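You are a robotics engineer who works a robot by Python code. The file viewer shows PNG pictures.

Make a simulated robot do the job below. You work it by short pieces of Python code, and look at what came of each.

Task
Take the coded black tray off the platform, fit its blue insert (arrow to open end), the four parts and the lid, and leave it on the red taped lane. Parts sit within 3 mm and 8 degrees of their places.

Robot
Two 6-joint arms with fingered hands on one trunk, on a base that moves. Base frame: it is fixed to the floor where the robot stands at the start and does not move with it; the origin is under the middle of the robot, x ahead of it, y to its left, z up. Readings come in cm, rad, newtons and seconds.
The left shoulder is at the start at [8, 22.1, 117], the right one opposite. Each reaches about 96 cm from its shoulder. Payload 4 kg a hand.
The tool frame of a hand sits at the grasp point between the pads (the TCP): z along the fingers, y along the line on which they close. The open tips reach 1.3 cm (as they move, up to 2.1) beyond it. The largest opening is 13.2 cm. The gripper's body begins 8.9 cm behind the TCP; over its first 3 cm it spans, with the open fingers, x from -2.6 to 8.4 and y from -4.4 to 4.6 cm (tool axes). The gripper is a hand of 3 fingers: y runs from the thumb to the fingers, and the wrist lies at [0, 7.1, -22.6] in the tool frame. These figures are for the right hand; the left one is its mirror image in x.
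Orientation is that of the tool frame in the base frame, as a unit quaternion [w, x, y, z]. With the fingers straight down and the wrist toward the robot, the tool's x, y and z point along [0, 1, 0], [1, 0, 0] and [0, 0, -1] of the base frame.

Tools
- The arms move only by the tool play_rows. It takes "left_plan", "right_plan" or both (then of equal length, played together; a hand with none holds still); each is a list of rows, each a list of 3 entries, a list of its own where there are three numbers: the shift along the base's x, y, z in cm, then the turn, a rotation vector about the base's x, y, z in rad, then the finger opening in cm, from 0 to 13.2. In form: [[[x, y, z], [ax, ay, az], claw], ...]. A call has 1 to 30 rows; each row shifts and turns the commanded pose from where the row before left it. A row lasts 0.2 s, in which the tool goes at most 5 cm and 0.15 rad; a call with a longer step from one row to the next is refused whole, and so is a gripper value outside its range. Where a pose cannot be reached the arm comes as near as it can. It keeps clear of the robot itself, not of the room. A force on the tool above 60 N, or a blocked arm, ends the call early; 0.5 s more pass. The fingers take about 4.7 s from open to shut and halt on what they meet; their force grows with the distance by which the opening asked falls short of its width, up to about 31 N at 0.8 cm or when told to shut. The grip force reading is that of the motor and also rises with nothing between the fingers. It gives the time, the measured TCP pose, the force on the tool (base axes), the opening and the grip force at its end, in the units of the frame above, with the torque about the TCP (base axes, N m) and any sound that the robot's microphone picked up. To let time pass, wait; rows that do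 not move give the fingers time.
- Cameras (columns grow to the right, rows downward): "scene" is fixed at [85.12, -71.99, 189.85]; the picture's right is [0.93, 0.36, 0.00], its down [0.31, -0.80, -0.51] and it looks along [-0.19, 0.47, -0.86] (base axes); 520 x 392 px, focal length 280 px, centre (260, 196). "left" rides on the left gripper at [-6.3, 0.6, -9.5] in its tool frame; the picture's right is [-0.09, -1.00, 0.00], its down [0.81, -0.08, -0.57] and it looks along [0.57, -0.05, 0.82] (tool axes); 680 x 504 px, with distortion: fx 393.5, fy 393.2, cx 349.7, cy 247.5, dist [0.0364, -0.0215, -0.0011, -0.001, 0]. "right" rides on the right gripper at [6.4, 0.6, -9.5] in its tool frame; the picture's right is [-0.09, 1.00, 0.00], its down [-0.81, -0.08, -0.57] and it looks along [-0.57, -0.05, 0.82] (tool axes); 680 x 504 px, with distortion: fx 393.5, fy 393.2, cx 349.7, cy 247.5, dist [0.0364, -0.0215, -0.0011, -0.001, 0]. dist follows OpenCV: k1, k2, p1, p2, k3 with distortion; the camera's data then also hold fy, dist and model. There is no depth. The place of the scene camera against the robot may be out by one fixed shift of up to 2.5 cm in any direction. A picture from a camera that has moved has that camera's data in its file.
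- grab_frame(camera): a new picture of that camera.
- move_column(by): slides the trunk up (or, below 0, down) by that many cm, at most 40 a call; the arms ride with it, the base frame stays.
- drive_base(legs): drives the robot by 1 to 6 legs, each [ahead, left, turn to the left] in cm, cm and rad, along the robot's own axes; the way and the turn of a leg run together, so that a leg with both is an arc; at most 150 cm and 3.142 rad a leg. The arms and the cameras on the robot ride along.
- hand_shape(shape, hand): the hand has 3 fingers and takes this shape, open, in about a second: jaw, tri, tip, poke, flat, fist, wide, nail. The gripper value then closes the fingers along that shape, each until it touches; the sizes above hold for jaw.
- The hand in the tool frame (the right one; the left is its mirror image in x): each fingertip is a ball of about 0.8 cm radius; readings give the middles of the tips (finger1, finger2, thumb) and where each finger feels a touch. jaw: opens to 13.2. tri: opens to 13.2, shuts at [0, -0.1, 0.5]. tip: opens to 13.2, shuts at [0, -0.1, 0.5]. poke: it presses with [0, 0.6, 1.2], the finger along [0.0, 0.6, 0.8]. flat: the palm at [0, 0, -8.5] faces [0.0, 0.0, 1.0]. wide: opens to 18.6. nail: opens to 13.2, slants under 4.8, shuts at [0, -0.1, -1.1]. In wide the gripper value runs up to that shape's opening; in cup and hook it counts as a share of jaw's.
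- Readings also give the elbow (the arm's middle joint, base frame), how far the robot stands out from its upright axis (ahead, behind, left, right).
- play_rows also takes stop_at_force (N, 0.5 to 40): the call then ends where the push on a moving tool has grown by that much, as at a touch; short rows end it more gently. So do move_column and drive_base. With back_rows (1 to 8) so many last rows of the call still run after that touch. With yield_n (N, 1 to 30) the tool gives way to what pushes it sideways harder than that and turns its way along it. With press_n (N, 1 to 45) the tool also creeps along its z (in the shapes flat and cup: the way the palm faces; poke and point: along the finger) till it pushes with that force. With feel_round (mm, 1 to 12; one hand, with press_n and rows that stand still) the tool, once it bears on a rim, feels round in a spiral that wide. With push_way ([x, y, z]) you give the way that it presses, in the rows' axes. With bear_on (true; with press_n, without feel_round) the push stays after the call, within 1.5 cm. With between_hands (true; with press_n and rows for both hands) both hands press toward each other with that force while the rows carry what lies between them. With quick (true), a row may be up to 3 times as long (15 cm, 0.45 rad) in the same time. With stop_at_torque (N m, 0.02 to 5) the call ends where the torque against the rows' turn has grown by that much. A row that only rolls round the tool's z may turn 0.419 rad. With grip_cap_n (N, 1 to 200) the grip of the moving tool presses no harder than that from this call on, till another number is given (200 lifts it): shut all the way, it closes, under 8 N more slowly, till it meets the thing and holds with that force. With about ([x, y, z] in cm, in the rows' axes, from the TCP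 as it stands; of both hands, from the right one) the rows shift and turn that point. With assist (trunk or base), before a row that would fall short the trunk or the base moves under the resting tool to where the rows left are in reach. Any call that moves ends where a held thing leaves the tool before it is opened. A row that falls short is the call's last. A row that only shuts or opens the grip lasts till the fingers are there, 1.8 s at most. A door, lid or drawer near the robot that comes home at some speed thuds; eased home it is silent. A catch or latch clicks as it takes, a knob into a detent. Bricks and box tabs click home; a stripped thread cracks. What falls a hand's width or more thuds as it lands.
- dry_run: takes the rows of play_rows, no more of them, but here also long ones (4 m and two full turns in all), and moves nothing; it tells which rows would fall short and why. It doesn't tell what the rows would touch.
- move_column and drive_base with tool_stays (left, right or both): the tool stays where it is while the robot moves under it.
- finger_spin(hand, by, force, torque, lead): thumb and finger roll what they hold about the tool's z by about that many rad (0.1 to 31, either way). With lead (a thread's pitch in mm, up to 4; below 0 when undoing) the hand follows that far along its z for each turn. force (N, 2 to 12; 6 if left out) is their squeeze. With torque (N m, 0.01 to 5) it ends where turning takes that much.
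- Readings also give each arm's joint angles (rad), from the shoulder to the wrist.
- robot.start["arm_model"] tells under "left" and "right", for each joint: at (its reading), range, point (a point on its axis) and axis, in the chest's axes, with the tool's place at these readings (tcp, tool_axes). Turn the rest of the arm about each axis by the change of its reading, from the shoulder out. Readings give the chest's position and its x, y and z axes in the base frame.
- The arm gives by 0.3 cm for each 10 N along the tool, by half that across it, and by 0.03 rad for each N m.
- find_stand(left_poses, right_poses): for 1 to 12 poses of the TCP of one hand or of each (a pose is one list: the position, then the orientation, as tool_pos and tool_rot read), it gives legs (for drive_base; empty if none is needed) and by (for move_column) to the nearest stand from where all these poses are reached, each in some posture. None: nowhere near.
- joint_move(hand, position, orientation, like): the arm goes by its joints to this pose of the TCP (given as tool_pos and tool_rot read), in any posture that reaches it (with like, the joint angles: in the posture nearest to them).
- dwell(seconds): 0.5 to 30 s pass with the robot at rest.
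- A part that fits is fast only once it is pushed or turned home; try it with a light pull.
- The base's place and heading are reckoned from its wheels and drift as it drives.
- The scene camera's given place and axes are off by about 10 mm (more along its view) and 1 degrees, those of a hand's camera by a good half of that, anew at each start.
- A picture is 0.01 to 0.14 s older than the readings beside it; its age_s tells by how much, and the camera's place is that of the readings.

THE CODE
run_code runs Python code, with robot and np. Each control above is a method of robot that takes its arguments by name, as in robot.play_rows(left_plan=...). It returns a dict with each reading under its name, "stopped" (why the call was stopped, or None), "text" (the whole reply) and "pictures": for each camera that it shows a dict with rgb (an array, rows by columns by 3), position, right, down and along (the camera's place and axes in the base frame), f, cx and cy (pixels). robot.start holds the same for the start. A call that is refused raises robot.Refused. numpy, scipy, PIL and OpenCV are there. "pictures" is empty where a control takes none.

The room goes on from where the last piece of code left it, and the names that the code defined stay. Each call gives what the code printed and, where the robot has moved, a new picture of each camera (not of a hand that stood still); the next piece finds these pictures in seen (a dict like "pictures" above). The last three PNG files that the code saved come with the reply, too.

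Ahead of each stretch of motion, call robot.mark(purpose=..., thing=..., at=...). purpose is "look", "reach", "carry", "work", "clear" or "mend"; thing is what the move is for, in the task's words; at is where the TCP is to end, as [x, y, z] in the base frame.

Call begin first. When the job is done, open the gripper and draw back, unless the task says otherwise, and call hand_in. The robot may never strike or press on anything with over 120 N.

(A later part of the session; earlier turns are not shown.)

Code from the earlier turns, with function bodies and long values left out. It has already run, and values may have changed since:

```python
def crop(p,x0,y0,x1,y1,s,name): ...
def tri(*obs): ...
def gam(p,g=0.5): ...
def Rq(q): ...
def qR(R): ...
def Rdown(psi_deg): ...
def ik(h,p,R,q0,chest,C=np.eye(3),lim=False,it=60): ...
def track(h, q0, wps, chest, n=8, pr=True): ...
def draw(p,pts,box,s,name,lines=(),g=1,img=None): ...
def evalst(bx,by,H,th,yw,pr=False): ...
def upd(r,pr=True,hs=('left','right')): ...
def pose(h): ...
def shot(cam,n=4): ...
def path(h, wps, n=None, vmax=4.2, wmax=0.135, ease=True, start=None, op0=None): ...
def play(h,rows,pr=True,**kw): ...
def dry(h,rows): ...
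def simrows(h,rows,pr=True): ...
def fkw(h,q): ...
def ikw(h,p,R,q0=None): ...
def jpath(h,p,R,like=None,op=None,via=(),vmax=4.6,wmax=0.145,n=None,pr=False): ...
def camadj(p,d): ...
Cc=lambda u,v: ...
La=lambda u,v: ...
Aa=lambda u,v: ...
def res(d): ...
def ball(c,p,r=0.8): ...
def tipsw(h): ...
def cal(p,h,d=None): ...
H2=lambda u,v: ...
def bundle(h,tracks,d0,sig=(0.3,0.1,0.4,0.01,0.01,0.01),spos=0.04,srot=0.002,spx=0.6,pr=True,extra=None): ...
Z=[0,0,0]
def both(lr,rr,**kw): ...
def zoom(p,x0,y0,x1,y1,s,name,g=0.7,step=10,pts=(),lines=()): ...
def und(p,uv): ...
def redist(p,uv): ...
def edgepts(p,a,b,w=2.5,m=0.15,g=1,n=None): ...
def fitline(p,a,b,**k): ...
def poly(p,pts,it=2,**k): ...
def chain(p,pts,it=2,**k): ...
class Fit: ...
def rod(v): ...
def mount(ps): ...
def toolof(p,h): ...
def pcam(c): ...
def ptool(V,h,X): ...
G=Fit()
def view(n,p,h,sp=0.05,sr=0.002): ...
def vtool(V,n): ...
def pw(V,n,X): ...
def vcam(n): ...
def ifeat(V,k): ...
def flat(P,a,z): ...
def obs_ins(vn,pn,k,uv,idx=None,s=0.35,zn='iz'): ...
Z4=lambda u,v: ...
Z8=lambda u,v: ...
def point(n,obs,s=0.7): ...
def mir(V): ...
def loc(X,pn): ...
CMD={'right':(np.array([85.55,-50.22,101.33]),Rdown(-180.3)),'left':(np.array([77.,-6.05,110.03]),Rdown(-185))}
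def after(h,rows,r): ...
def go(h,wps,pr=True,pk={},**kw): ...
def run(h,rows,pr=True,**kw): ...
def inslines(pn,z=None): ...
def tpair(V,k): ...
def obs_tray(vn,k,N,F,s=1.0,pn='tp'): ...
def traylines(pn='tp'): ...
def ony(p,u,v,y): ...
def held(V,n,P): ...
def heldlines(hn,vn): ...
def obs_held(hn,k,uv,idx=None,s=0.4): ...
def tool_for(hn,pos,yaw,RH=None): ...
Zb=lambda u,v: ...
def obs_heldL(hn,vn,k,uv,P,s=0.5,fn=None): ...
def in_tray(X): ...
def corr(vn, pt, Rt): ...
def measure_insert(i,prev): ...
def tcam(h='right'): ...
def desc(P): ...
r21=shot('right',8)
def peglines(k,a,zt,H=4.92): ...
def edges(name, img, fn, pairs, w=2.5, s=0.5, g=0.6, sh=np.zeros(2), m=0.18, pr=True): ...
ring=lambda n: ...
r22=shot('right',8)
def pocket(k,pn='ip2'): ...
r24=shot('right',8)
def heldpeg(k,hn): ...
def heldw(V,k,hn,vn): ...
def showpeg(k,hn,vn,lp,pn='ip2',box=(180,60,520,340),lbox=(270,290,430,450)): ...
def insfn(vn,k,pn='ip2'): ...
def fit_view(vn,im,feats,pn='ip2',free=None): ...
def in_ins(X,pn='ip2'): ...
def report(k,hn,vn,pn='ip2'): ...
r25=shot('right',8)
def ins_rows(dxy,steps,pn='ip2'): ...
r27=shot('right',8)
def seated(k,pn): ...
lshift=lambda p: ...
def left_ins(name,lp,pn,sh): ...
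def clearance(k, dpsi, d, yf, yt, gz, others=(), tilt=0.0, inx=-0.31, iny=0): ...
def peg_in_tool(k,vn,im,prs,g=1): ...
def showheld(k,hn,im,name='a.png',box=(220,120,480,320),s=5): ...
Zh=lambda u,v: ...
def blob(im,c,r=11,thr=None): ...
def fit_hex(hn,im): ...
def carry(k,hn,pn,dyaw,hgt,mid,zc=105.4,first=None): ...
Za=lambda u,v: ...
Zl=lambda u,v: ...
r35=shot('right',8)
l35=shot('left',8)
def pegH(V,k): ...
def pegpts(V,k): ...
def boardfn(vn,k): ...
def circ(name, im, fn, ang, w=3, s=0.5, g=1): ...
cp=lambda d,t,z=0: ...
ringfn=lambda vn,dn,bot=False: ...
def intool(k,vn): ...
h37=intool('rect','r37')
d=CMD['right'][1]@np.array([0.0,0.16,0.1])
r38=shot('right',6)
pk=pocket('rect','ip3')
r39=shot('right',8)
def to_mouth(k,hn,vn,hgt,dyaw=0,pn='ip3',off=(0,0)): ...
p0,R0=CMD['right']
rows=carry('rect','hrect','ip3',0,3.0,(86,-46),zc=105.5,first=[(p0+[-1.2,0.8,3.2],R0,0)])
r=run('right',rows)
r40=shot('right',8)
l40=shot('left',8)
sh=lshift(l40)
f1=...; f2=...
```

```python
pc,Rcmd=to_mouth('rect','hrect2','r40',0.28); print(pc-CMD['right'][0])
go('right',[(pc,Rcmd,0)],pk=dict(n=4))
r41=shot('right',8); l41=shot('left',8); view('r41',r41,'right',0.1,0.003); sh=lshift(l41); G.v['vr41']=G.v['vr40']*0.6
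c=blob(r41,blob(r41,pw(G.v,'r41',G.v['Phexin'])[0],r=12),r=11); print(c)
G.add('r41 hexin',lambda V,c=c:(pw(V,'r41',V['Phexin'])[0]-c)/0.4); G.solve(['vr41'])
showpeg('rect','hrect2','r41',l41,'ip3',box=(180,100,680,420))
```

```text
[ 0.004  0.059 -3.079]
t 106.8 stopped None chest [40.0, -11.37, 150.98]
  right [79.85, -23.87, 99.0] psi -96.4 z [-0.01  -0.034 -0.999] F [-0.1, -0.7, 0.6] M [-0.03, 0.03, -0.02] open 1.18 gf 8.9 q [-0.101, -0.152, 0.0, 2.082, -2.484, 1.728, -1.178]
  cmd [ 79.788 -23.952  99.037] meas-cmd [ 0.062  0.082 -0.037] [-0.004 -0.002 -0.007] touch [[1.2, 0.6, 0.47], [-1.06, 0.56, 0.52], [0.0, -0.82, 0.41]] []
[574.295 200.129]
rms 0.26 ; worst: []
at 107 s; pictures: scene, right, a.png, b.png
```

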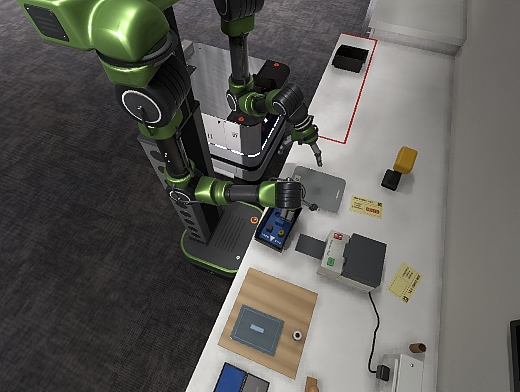

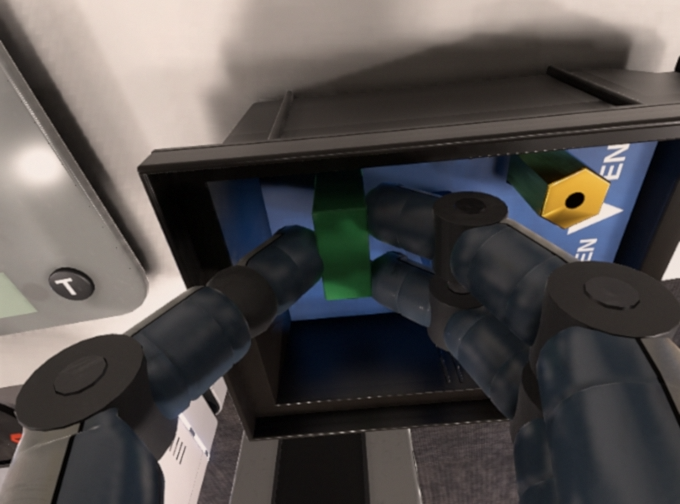

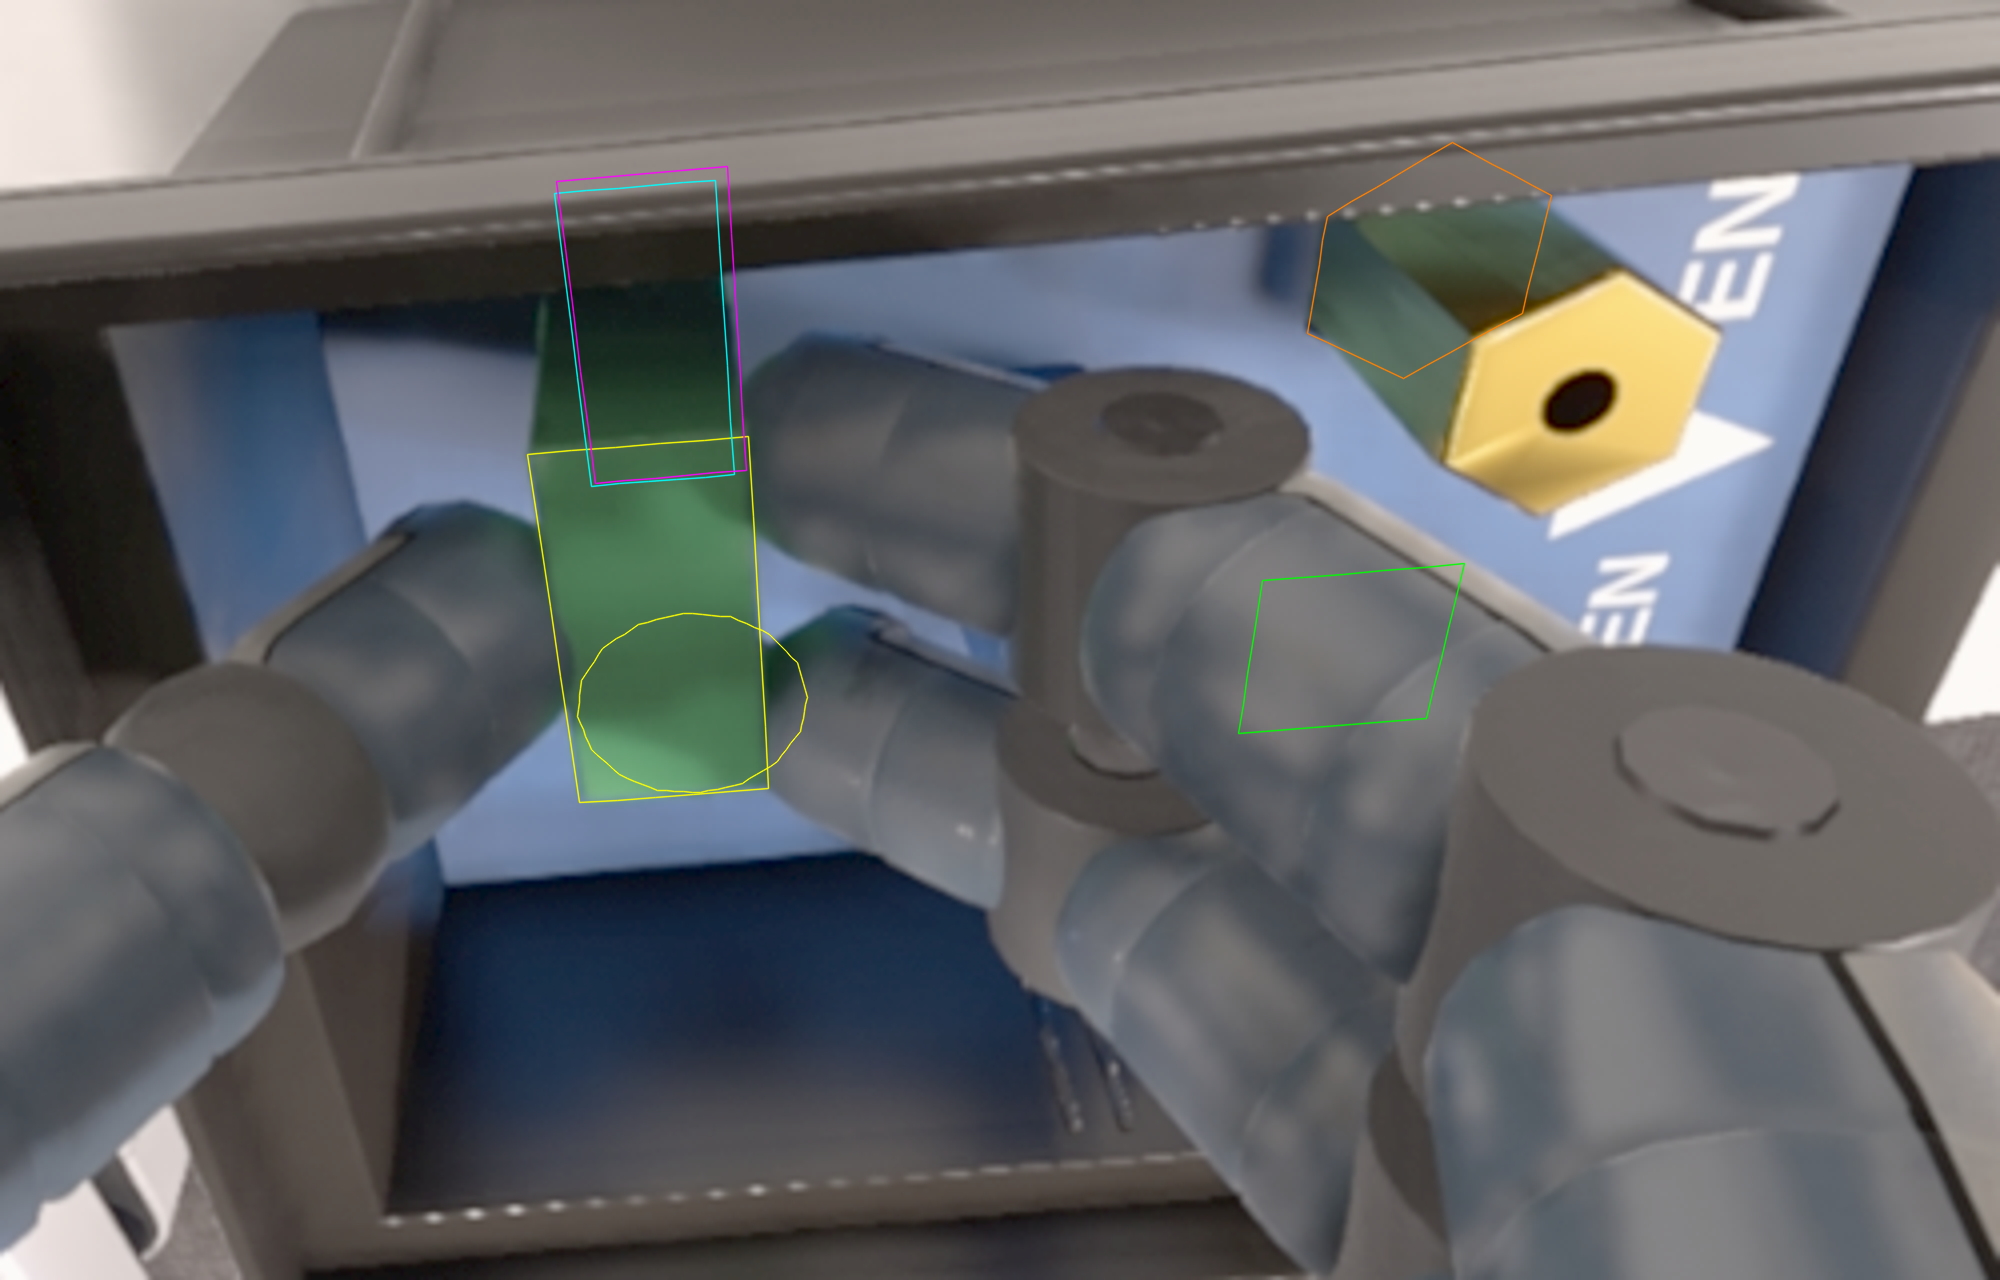

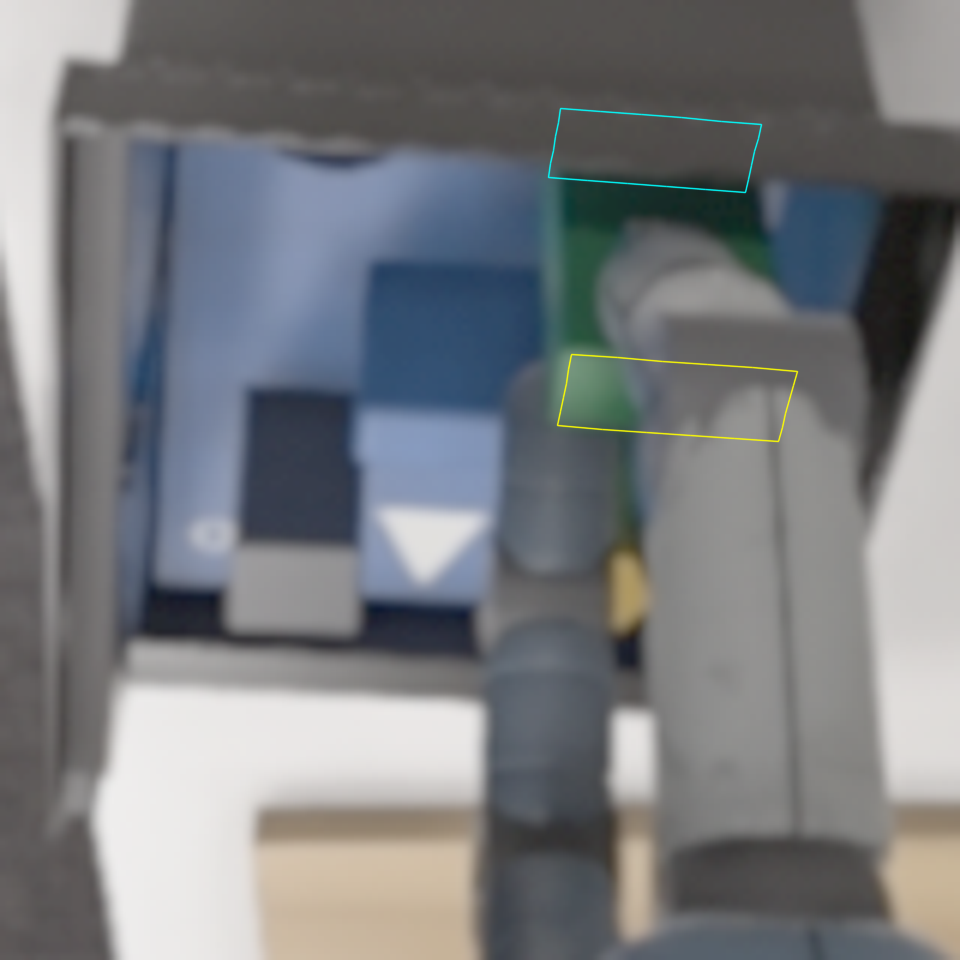

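```python
fs=fit_view('r41',r41,{'arrow':[(0,1,0.5,1),(1,2)],'out':[(3,0,0.5,0.74),(1,2,0.3,0.8),(2,3,0.66,1)]},'ip3')
f2=edges('l41 hrect',l41,lambda V:pw(V,'l12',heldw(V,'rect','hrect2','r41')),[(0,4,0.4,0.75),(2,6,0.3,0.95)],w=2.5,sh=sh,s=0.6,g=1); G.solve(['vr41'])
print([f(G.v).round(1) for f in fs],f2(G.v)); G.show('vr41'); bot=report('rect','hrect2','r41','ip3')
Zc=lambda u,v:(180+u/4-.375,100+v/4-.375)
print('ledge back F',in_ins(tri((vcam('r40'),*Za(192,321)),(vcam('r41'),*Zc(104,328)))[0],'ip3'),'N',in_ins(tri((vcam('r40'),*Za(413,1133)),(vcam('r41'),*Zc(385,1219)),(vcam('r27'),*H2(186,604)))[0],'ip3'))
print([(d,clearance('rect',0,d+0.31,1.33,1.35,0.2,['sq','hex'],.027),clearance('rect',0,d+0.31,1.6,1.6,0.2,['sq','hex'],.027)) for d in (0.4,0.6,0.8)])
```

```text
rms 0.53 ; worst: []
rms 1.01 ; worst: [('l41 hrect', 3.7)]
[array([-0.4, -0.2, -0.3, -0.2]), array([-0.1, -0.2, -0.1, -0.1,  0.1, -0.1])] [-0.517 -1.233  3.726  1.249]
vr41 [-0.0729, -0.1444, -0.095, 0.0009, -0.0, -0.003] sd [0.02, 0.014, 0.016, 0.002, 0.002, 0.002]
bottom vs pocket [-0.015 -0.066  0.285] tilt deg [0.31 0.03] yaw -0.38
ledge back F [ 7.433 -4.589  4.205] N [7.457 4.896 4.088]
[(0.4, ('back', 0.28), ('back', 0.07)), (0.6, ('back', 0.17), ('back', -0.05)), (0.8, ('back', 0.04), ('back', -0.15))]
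at 107 s; pictures: none, as the robot has not moved
```

```python
z0=CMD['right'][0][2]
r=run('right',ins_rows((0.015,0.04),[0.12,0.12,0.15,0.18,0.2,0.15],'ip3'),stop_at_force=3); print('went',z0-CMD['right'][0][2])
r42=shot('right',8); l42=shot('left',8); view('r42',r42,'right',0.1,0.003); G.v['vr42']=G.v['vr41']*0.6
c=blob(r42,blob(r42,pw(G.v,'r42',G.v['Phexin'])[0],r=12),r=11)
G.add('r42 hexin',lambda V,c=c:(pw(V,'r42',V['Phexin'])[0]-c)/0.4); G.solve(['vr42'])
fs=fit_view('r42',r42,{'out':[(3,0,0.5,0.68),(1,2,0.35,0.75),(2,3,0.66,1)]},'ip3')
report('rect','hrect2','r42','ip3'); showpeg('rect','hrect2','r42',l42,'ip3')
```

```text
t 108.6 stopped None chest [40.0, -11.37, 150.98]
  right [79.75, -23.81, 98.0] psi -96.3 z [-0.01  -0.034 -0.999] F [0.2, -0.3, 0.2] M [0.0, 0.01, -0.02] open 1.18 gf 8.6 q [-0.101, -0.159, 0.0, 2.061, -2.487, 1.705, -1.197]
  cmd [ 79.75  -23.932  98.037] meas-cmd [ 0.     0.122 -0.037] [-0.004 -0.002 -0.005] touch [[1.26, 0.6, 0.51], [-1.12, 0.63, 0.5], [-0.05, -0.82, 0.42]] []
went 1.0000000000000284
rms 0.11 ; worst: []
rms 0.23 ; worst: []
bottom vs pocket [-0.017 -0.014 -0.679] tilt deg [0.31 0.07] yaw -0.31
at 109 s; pictures: scene, right, a.png, b.png
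```

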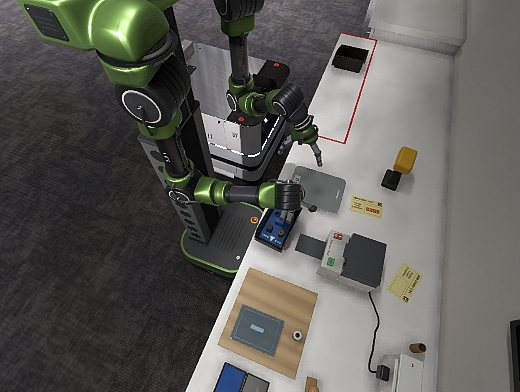

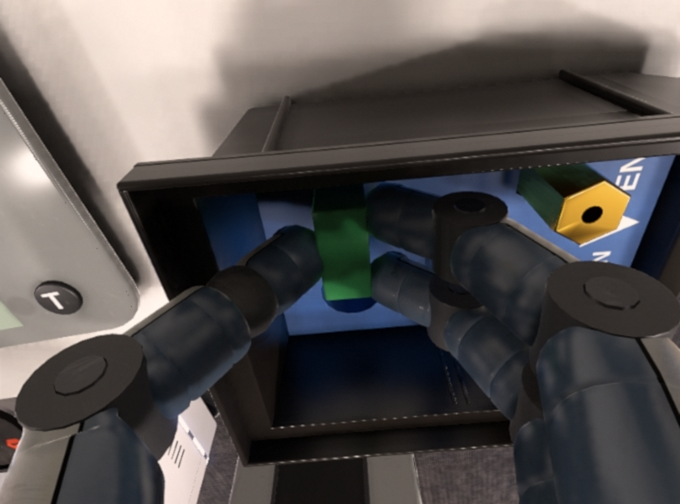

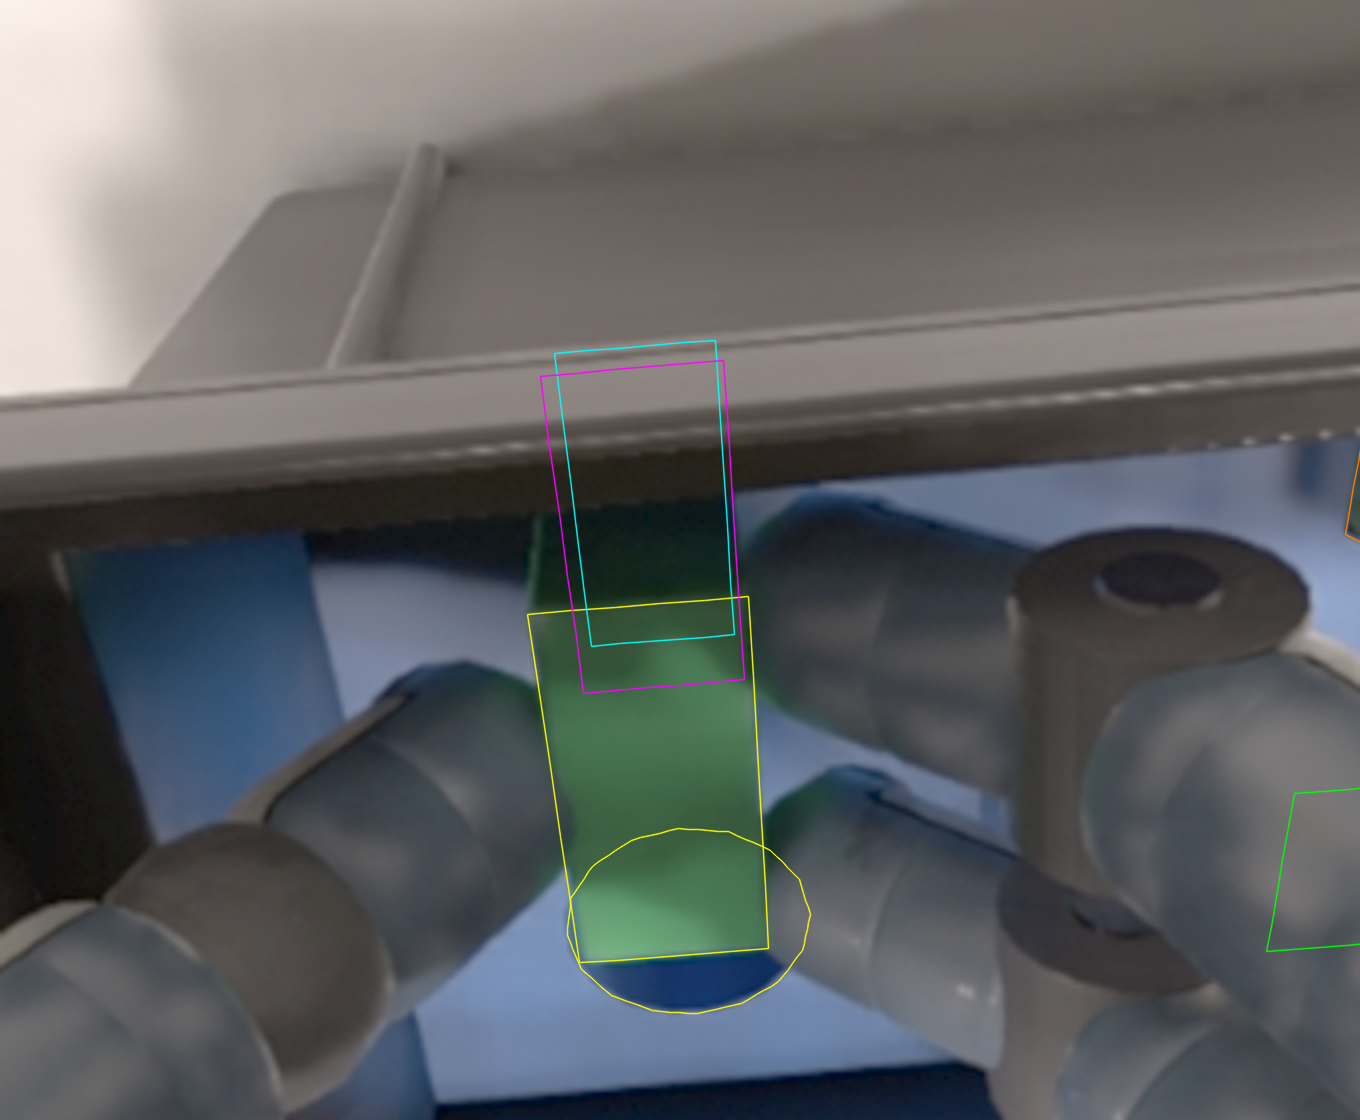

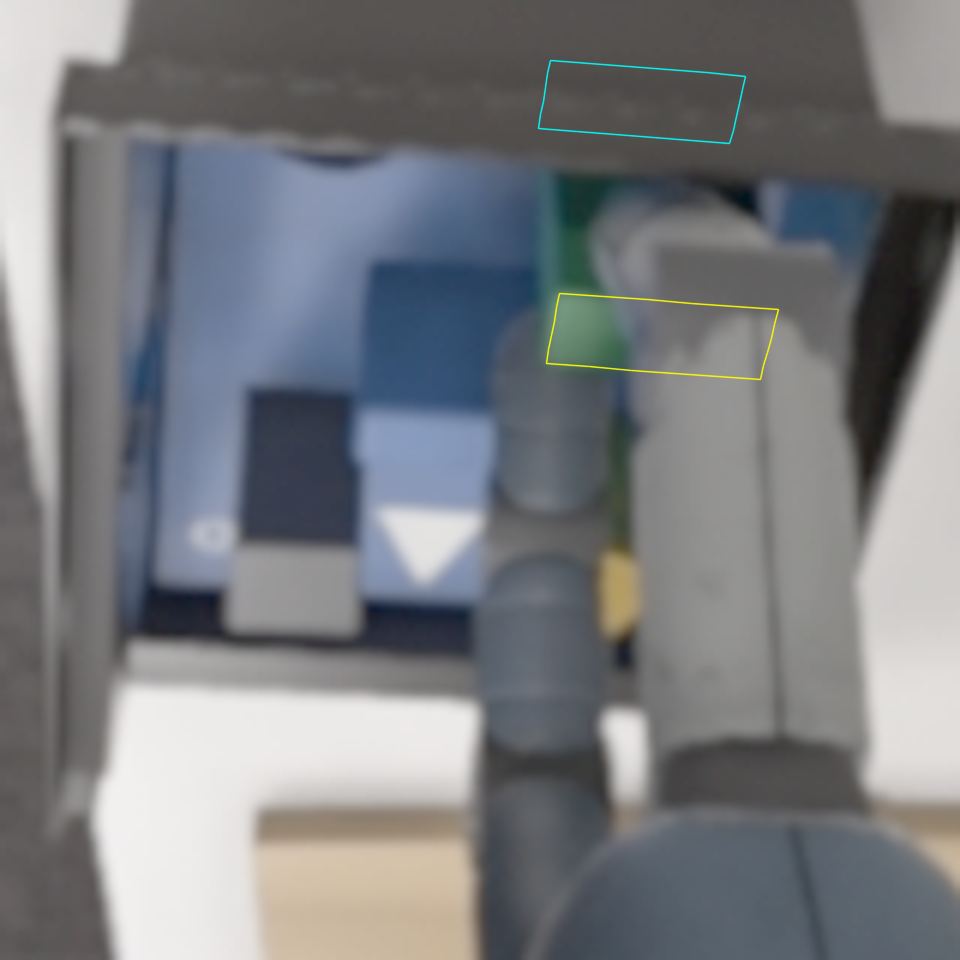

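```python
robot.mark(purpose='clear',thing='green part',at=[79.7,-25.5,102.3])
r=run('right',[[Z,Z,1.8]]); print(r['right_fingertips']); r43=shot('right',4)
crop(gam(r43,0.55),180,60,520,340,3,'c.png')
p0=CMD['right'][0]
go('right',[(p0+[0,-0.1,1.8],None,1.8),(p0+[0,-1.5,4.6],-98,3.4)],pk=dict(vmax=1.7))
r44=shot('right',8); l44=shot('left',8); view('r44',r44,'right',0.1,0.003)
def seated(k,pn):
    P=pocket(k,pn); A=flat(pegpts(G.v,k),[P[0],P[1],G.v[pn][2]],P[2]+pegH(G.v,k)-2.0); A=A[:len(A)//2]; return [np.r_[A,A[:1]]]
draw(vcam('r44'),[],(0,0,680,400),2,'a.png',lines=seated('rect','ip3')+seated('sq','ip3')+seated('hex','ip3'),g=0.55)
draw(vcam('l12'),[],(270,290,430,450),6,'b.png',lines=seated('rect','ip3')+seated('sq','ip3')+seated('hex','ip3'),g=0.5,img=l44['rgb'])
```

```text
t 109.7 stopped None chest [39.99, -11.37, 150.98]
  right [79.75, -23.82, 98.0] psi -96.4 z [-0.01  -0.034 -0.999] F [-0.5, -0.2, 0.9] M [0.02, 0.0, -0.02] open 1.78 gf 0.1 q [-0.101, -0.159, 0.0, 2.061, -2.487, 1.705, -1.197]
  cmd [ 79.75  -23.932  98.037] meas-cmd [ 0.     0.112 -0.037] [-0.004 -0.002 -0.007] touch None []
[[1.18, 1.72, 0.54], [-1.2, 1.58, 0.53], [0.04, -1.7, 0.35]]
t 110.9 stopped None chest [39.99, -11.39, 150.98]
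  right [79.82, -25.54, 102.64] psi -98.1 z [ 0.006  0.006 -1.   ] F [1.0, 0.0, 0.3] M [-0.01, 0.02, 0.0] open 3.27 gf 0.0 q [-0.028, -0.143, 0.0, 2.176, -2.428, 1.81, -1.145]
  cmd [ 79.75  -25.432 102.637] meas-cmd [ 0.07  -0.108  0.003] [ 0.006 -0.006 -0.003] touch None []
at 111 s; pictures: scene, right, c.png, a.png, b.png
```

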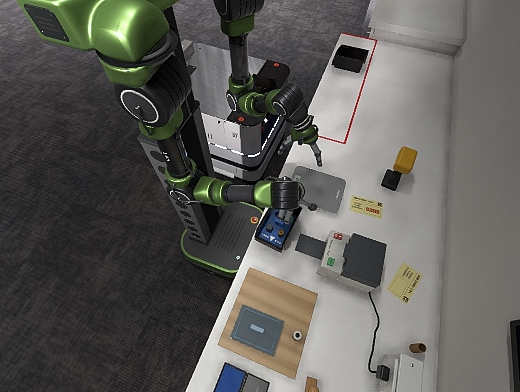

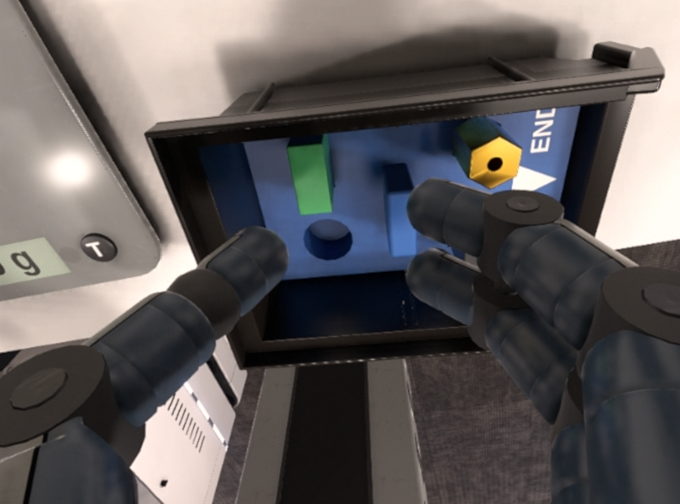

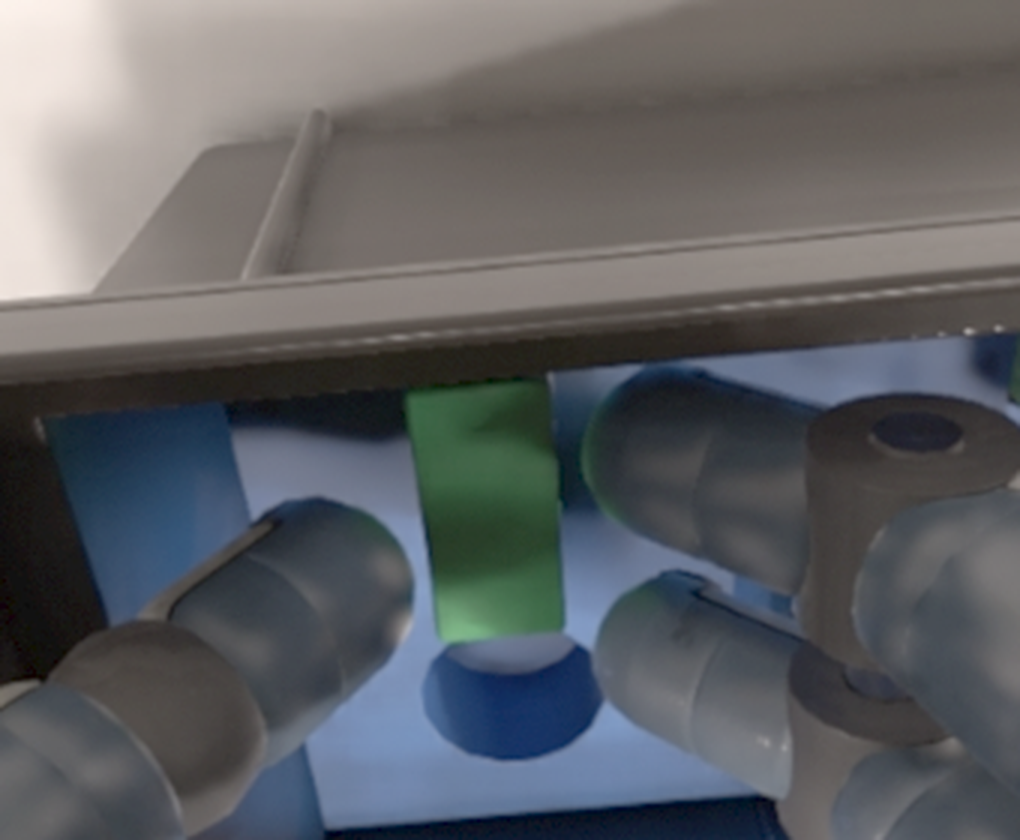

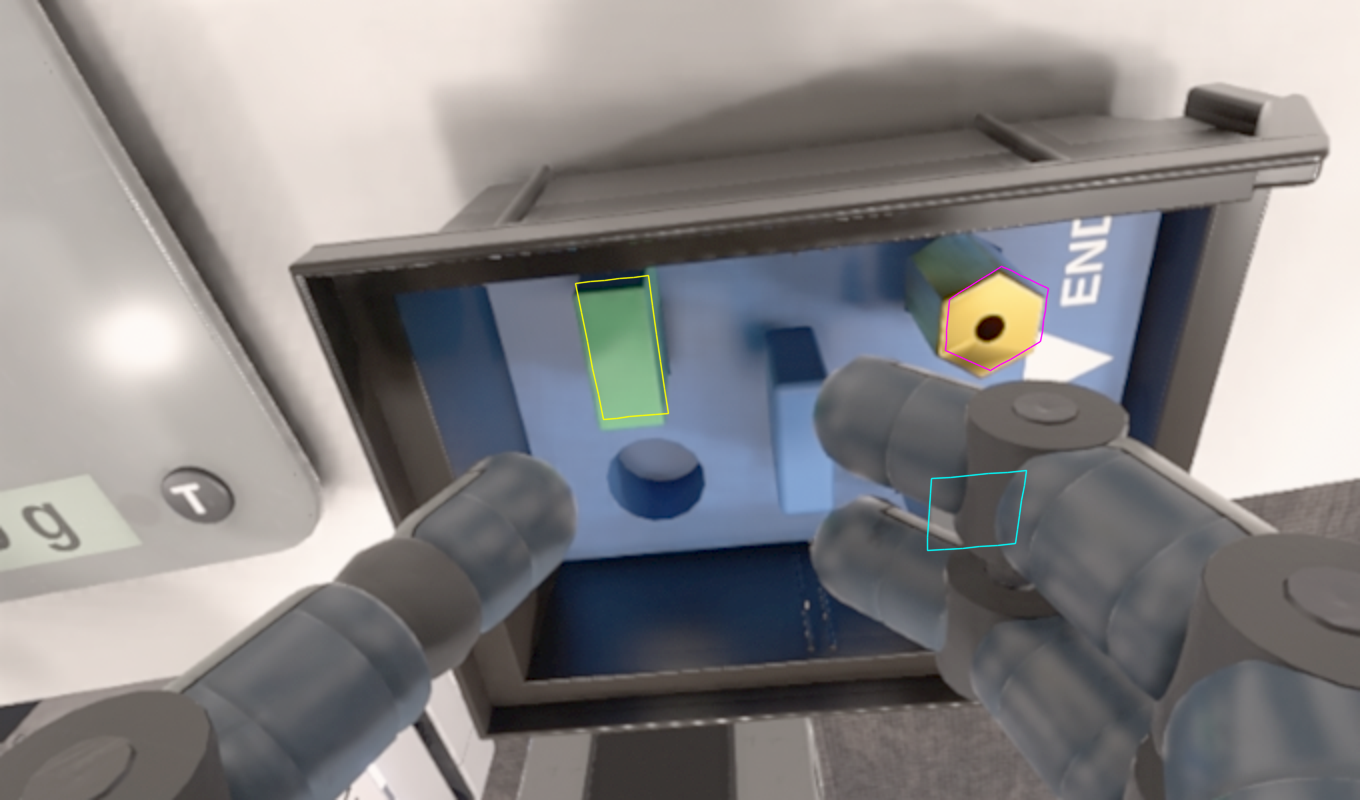

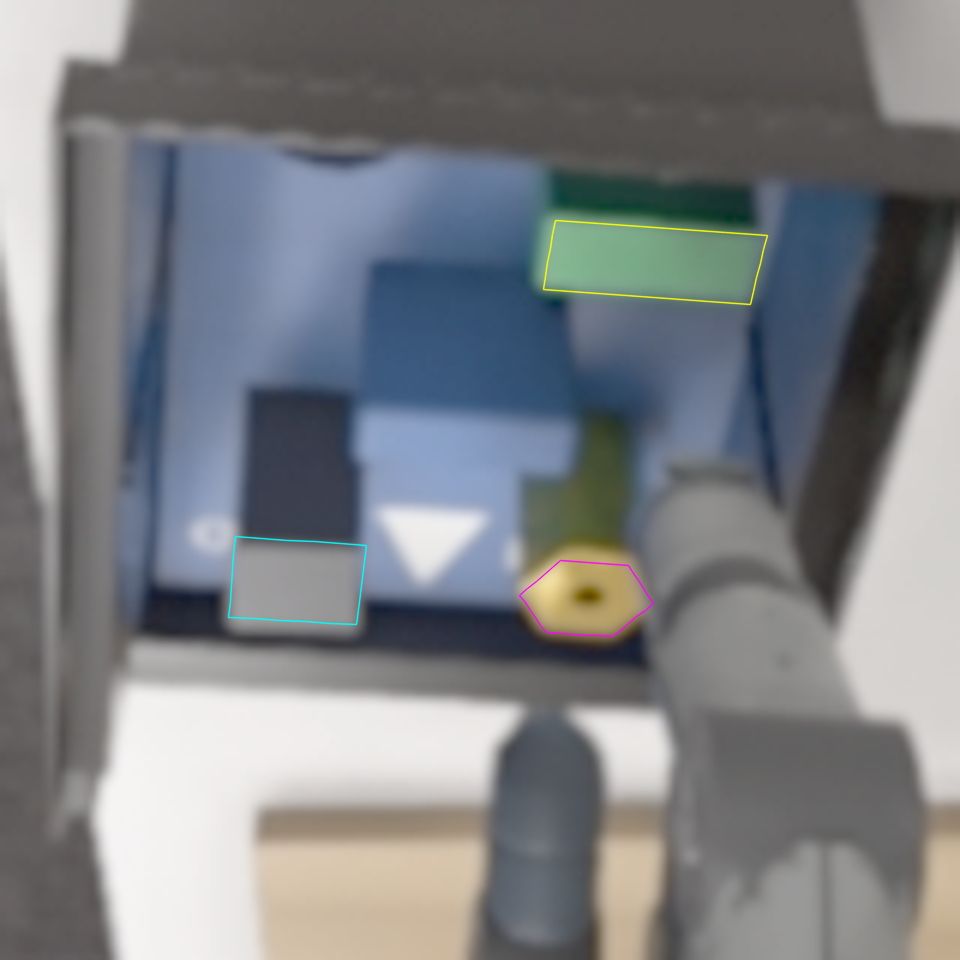

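```python
c=blob(r44,H2(990,327),r=9); G.add('r44 hexin',lambda V,c=c:(pw(V,'r44',V['Phexin'])[0]-c)/0.4); G.solve(['vr44'],False)
fit_view('r44',r44,{'arrow':[(0,1,0.3,1),(1,2,0,0.45)],'out':[(3,0,0.4,0.8),(1,2,0.15,0.55),(2,3,0.6,0.95)]},'ip3')
rpfn=lambda vn,pn='ip3':(lambda V,t:pw(V,vn,flat(cp(V['iround'][2],t)+np.r_[V['iround'][:2],0],V[pn],V['iz2'])))
G.var('iround',G.v['iround'],[.2]*3)
for vn,im,pn in [('r44',r44,'ip3'),('r27',r27,'ip3'),('r24',r24,'ip2'),('r25',r25,'ip2')]: circ(vn+' iround',im,rpfn(vn,pn),range(0,360,20))
G.solve(['iround']); G.show('iround','irect','isq','ihex')
print([(dp,clearance('round',dp,0.55+0.43-0.15,1.55,1.88,0.15,['sq','hex'],.03,inx=-0.37),clearance('round',dp,0.55+0.43-0.15,1.85,2.18,0.15,['sq','hex'],.03,inx=-0.37)) for dp in (20,25,30,35,40)])
b=G.v['bround']; zt=(G.v['pz']+G.v['dzround'])[0]; psiR=-128; Rg=Rdown(psiR); pg=np.r_[b[:2],zt-0.15]-0.17*Rg[:,1]
robot.mark(purpose='reach',thing='steel ring part',at=pg.round(2).tolist())
go('right',[((86.5,-43,103),-115,3.8),(pg+[0.05,-0.03,3.8],psiR,4.0)])
r45=shot('right',8); view('r45',r45,'right',0.08,0.003)
for w in (6,2.5):
    fs=[circ(f'r45 {dn}',r45,ringfn('r45',dn),range(0,360,24),w=w) for dn in ['dround','dbore']]; G.solve(['vr45'],w<3)
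G.show('vr45'); h=intool('round','r45'); G.var('hround',h); showheld('round','hround',r45,box=(220,80,480,300))
```

```text
rms 0.63 ; worst: []
rms 0.46 ; worst: []
iround [4.1696, 2.2186, 2.5201] sd [0.004, 0.004, 0.006]
irect [4.1705, -2.2495, 1.5103, 3.096] sd [0.0]
isq [-2.9933, 2.2296, 2.0967, 2.0896] sd [0.0]
ihex [-2.992, -2.2465, 2.0073] sd [0.0]
[(20, ('back', -0.02), ('back', -0.26)), (25, ('back', 0.05), ('back', -0.17)), (30, ('back', 0.14), ('back', -0.07)), (35, ('N', 0.16), ('N', -0.01)), (40, ('N', -0.01), ('N', -0.2))]
t 113.8 stopped None chest [39.92, -11.37, 150.93]
  right [94.27, -60.5, 100.49] psi -127.9 z [ 0.003  0.001 -1.   ] F [-1.2, 0.2, 0.6] M [-0.05, 0.0, -0.01] open 3.78 gf 0.1 q [0.663, 0.428, 0.0, 1.396, -2.424, 1.759, -1.407]
  cmd [ 94.321 -60.493 100.751] meas-cmd [-0.051 -0.007 -0.261] [ 0.001 -0.003  0.001] touch None []
rms 0.62 ; worst: [('prior vr45', 2.2)]
vr45 [0.1771, 0.0028, -0.0226, -0.0001, -0.0004, 0.0] sd [0.018, 0.016, 0.039, 0.003, 0.003, 0.003]
peg in tool [-0.091  0.194  3.518 -0.004  0.002  0.909]
at 114 s; pictures: scene, right, a.png
```

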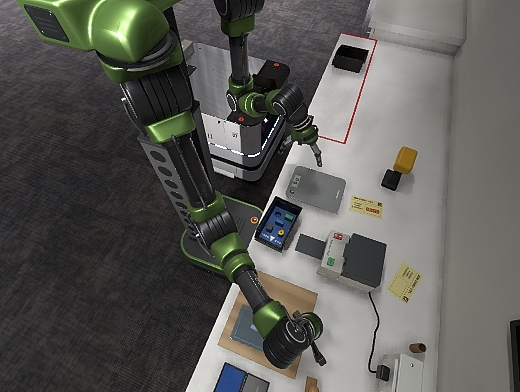

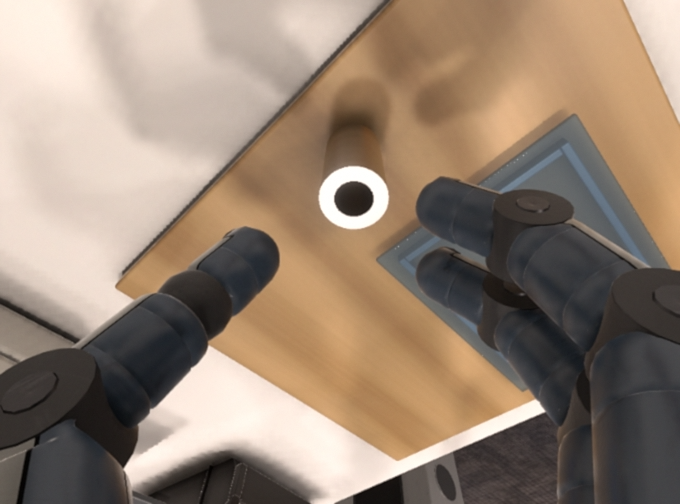

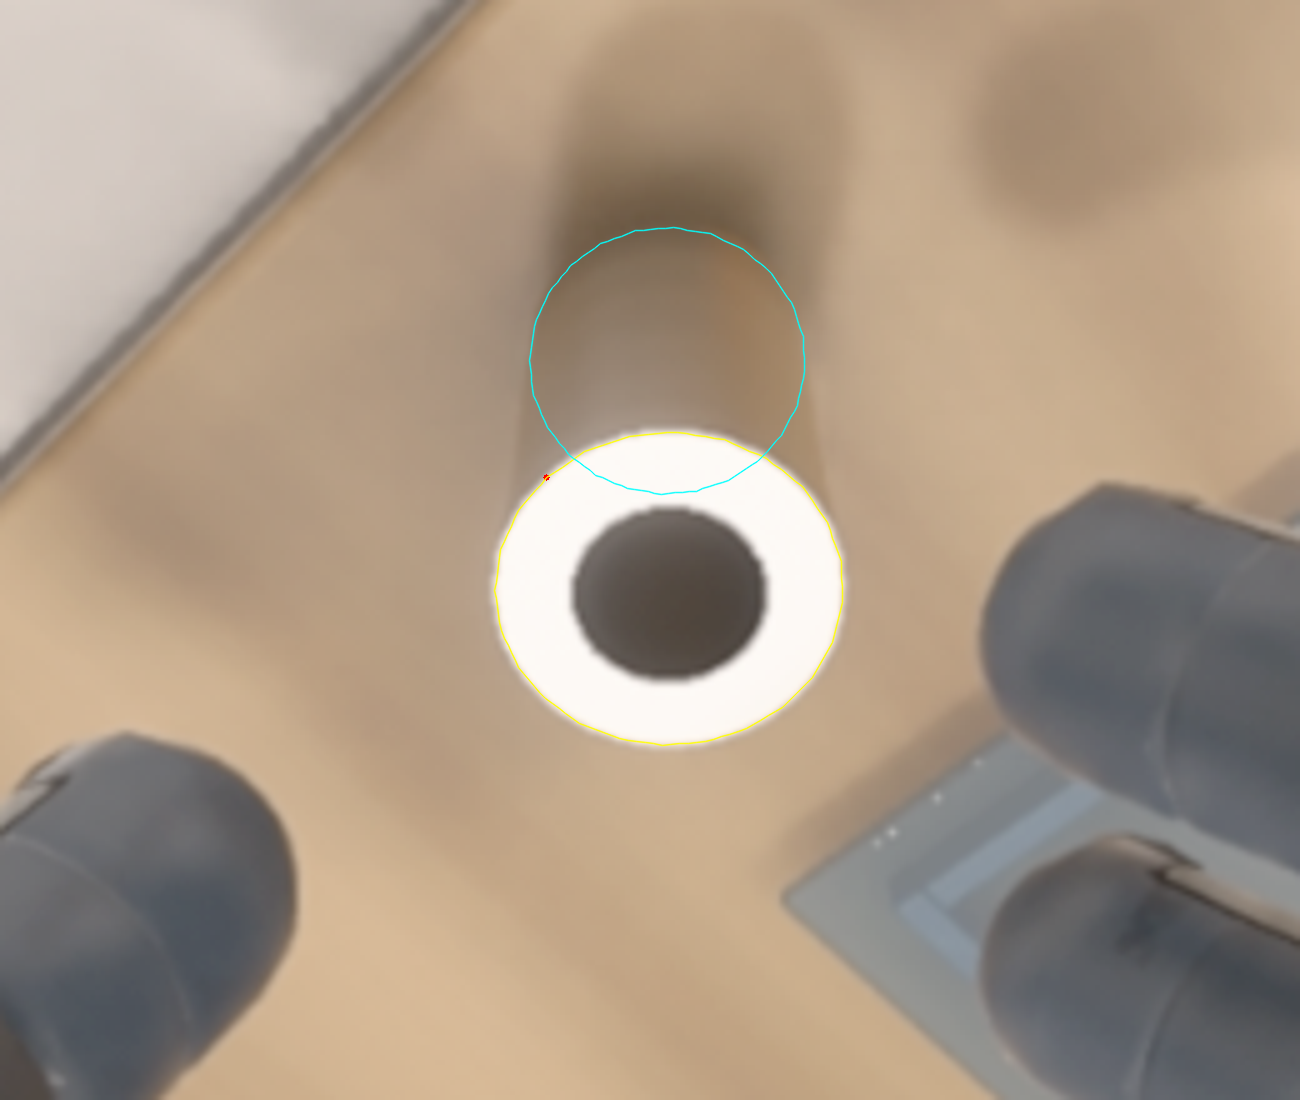

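```python
pg=np.r_[b[:2],zt-0.17]-0.15*Rg[:,1]-0.03*Rg[:,0]
pc,Rcmd=corr('r45',pg,Rg); go('right',[(pc,Rcmd,3.1)],pk=dict(vmax=1.3))
r46=shot('right',8); view('r46',r46,'right',0.1,0.003)
for w in (6,2.5):
    fs=[circ(f'r46 {dn}',r46,ringfn('r46',dn),range(0,360,24),w=w) for dn in ['dround','dbore']]; G.solve(['vr46'],w<3)
G.show('vr46'); h46=intool('round','r46'); G.var('hround',h46); showheld('round','hround',r46)
```

```text
t 115.0 stopped None chest [39.92, -11.35, 150.93]
  right [94.22, -60.33, 97.03] psi -128.1 z [ 0.005 -0.004 -1.   ] F [1.0, 0.2, -0.3] M [0.01, -0.04, 0.02] open 3.04 gf 0.0 q [0.66, 0.41, 0.0, 1.321, -2.438, 1.684, -1.468]
  cmd [ 94.21  -60.442  97.062] meas-cmd [ 0.01   0.112 -0.032] [-0.001 -0.008 -0.   ] touch None []
rms 0.34 ; worst: []
vr46 [0.1028, 0.0276, 0.0179, -0.0003, 0.0, 0.0] sd [0.013, 0.012, 0.025, 0.003, 0.003, 0.003]
peg in tool [ 0.085  0.275 -0.042 -0.001 -0.005  0.907]
at 115 s; pictures: scene, right, a.png
```

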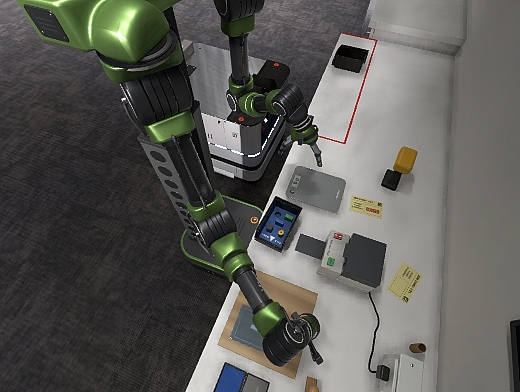

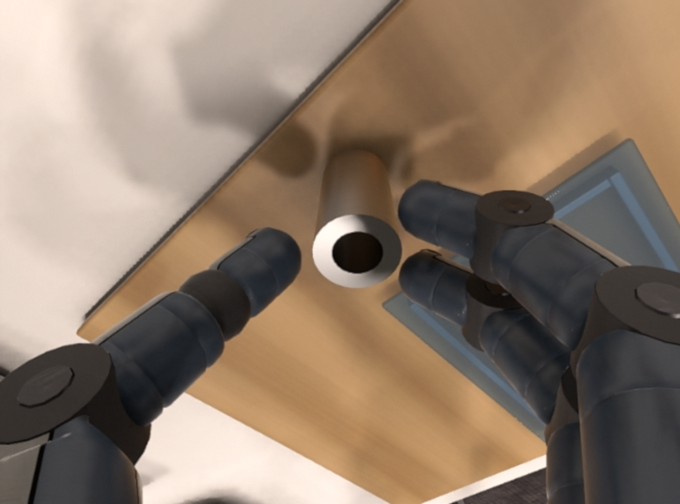

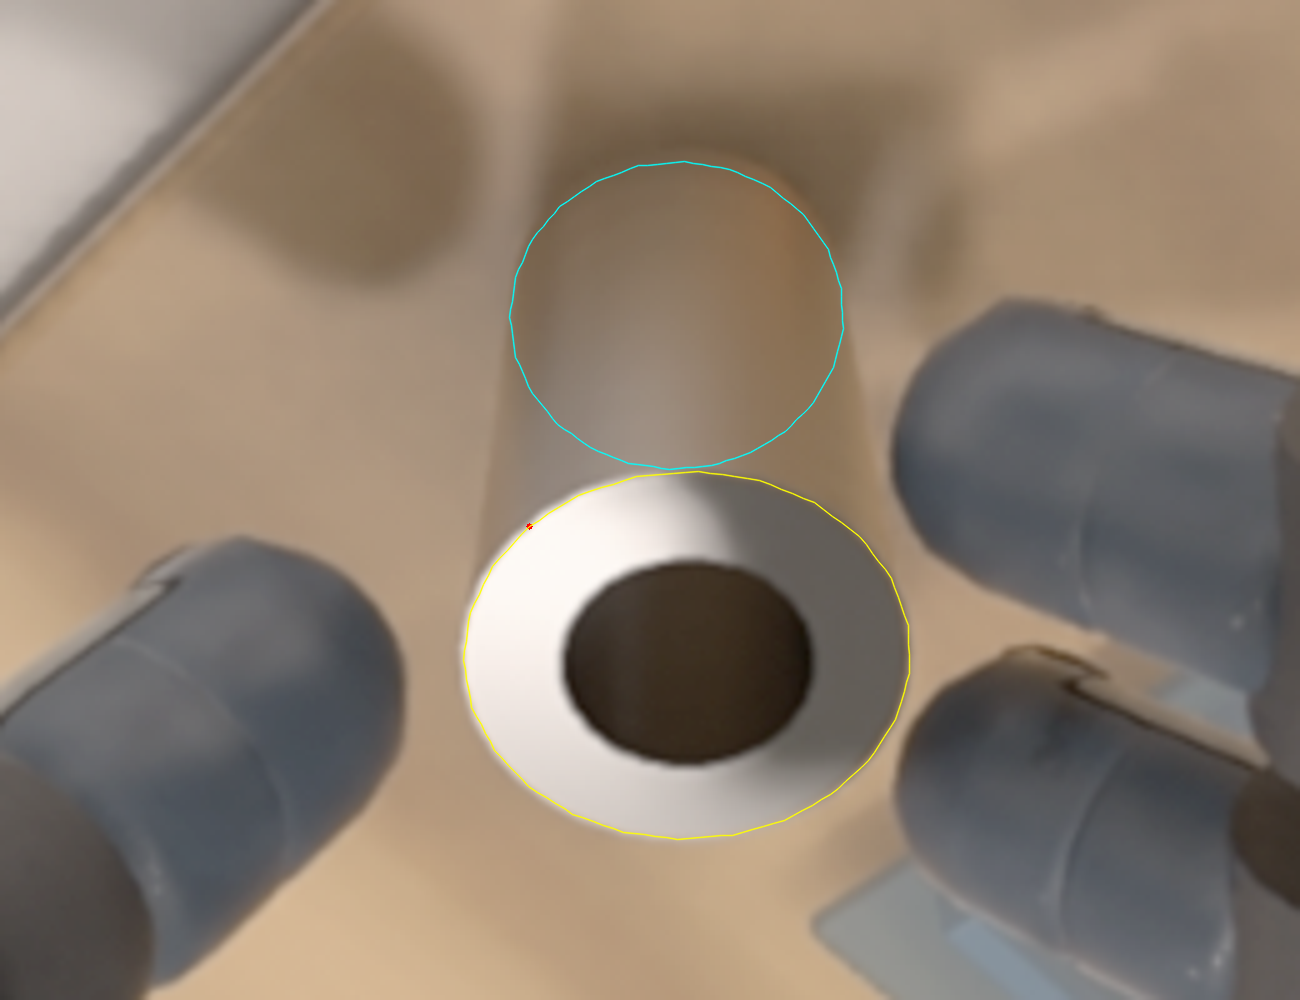

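```python
for vn,im in [('r46',r46),('r45',r45),('r21',r21),('r22',r22)]:
    a0=-38 if vn in('r45','r46') else -79
    circ(f'{vn} rbot',im,ringfn(vn,'dround',True),range(a0-50,a0+30,12),w=3.5,s=0.8)
G.solve(['bround','dround','dbore','dzround','vr45','vr46','vr22']); G.show('dround','dzround'); h46=intool('round','r46')
d=CMD['right'][1]@np.array([np.clip(h46[0]-0.06,-.1,.1),h46[1]-0.15,np.clip(h46[2]+0.17,0,.15)]); dl=CMD['right'][1].T@d; print(dl)
r=run('right',[[d.tolist(),Z,2.8],[Z,Z,0.0],[Z,Z,0.0],[Z,Z,0.0]],grip_cap_n=9); print(r['right_fingertips'])
r47=shot('right',6)
pk=pocket('round','ip3'); robot.mark(purpose='carry',thing='steel ring part',at=[float(pk[0]),float(pk[1]),98.1])
if r['right_grasp_force']>4 and all(t is not None for t in r['right_touch']):
    r=run('right',[[[0,0,dz],Z,0.0] for dz in [0.3,0.7,0.9,0.5]])
r48=shot('right',8); G.var('hround',np.r_[h46[:3]-dl,0.03,0,0],[.08,.15,.04,.06,.04,.001]); showheld('round','hround',r48); showheld('round','hround',r47,'b.png')
```

```text
rms 0.81 ; worst: [('r46 rbot', 5.8), ('r45 rbot', 4.0), ('r21 rbot', 2.9)]
dround [2.417] sd [0.009]
dzround [-0.3321] sd [0.033]
peg in tool [ 0.156  0.28  -0.143 -0.003 -0.003  0.907]
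[0.096 0.13  0.027]
t 117.3 stopped None chest [39.92, -11.35, 150.93]
  right [94.28, -60.5, 97.09] psi -128.1 z [ 0.005 -0.004 -1.   ] F [0.1, 0.0, -0.7] M [0.0, -0.02, 0.02] open 1.66 gf 7.5 q [0.663, 0.415, 0.0, 1.312, -2.438, 1.682, -1.473]
  cmd [ 94.205 -60.604  97.035] meas-cmd [0.075 0.104 0.055] [-0.001 -0.008 -0.   ] touch [[0.75, 1.26, 0.47], [-0.76, 1.08, 0.53], [0.06, -1.04, 0.39]] []
[[1.23, 1.66, 0.51], [-1.23, 1.46, 0.54], [-0.06, -1.66, 0.38]]
t 118.6 stopped None chest [39.94, -11.37, 150.93]
  right [94.19, -60.38, 99.42] psi -128.1 z [ 0.005 -0.004 -1.   ] F [0.3, 1.1, -0.4] M [-0.01, -0.01, 0.01] open 1.68 gf 8.8 q [0.661, 0.419, 0.0, 1.374, -2.431, 1.731, -1.429]
  cmd [ 94.205 -60.604  99.435] meas-cmd [-0.015  0.224 -0.015] [-0.001 -0.008 -0.   ] touch [[0.82, 1.23, 0.54], [-0.72, 1.12, 0.57], [0.03, -0.98, 0.39]] []
at 119 s; pictures: scene, right, a.png, b.png
```

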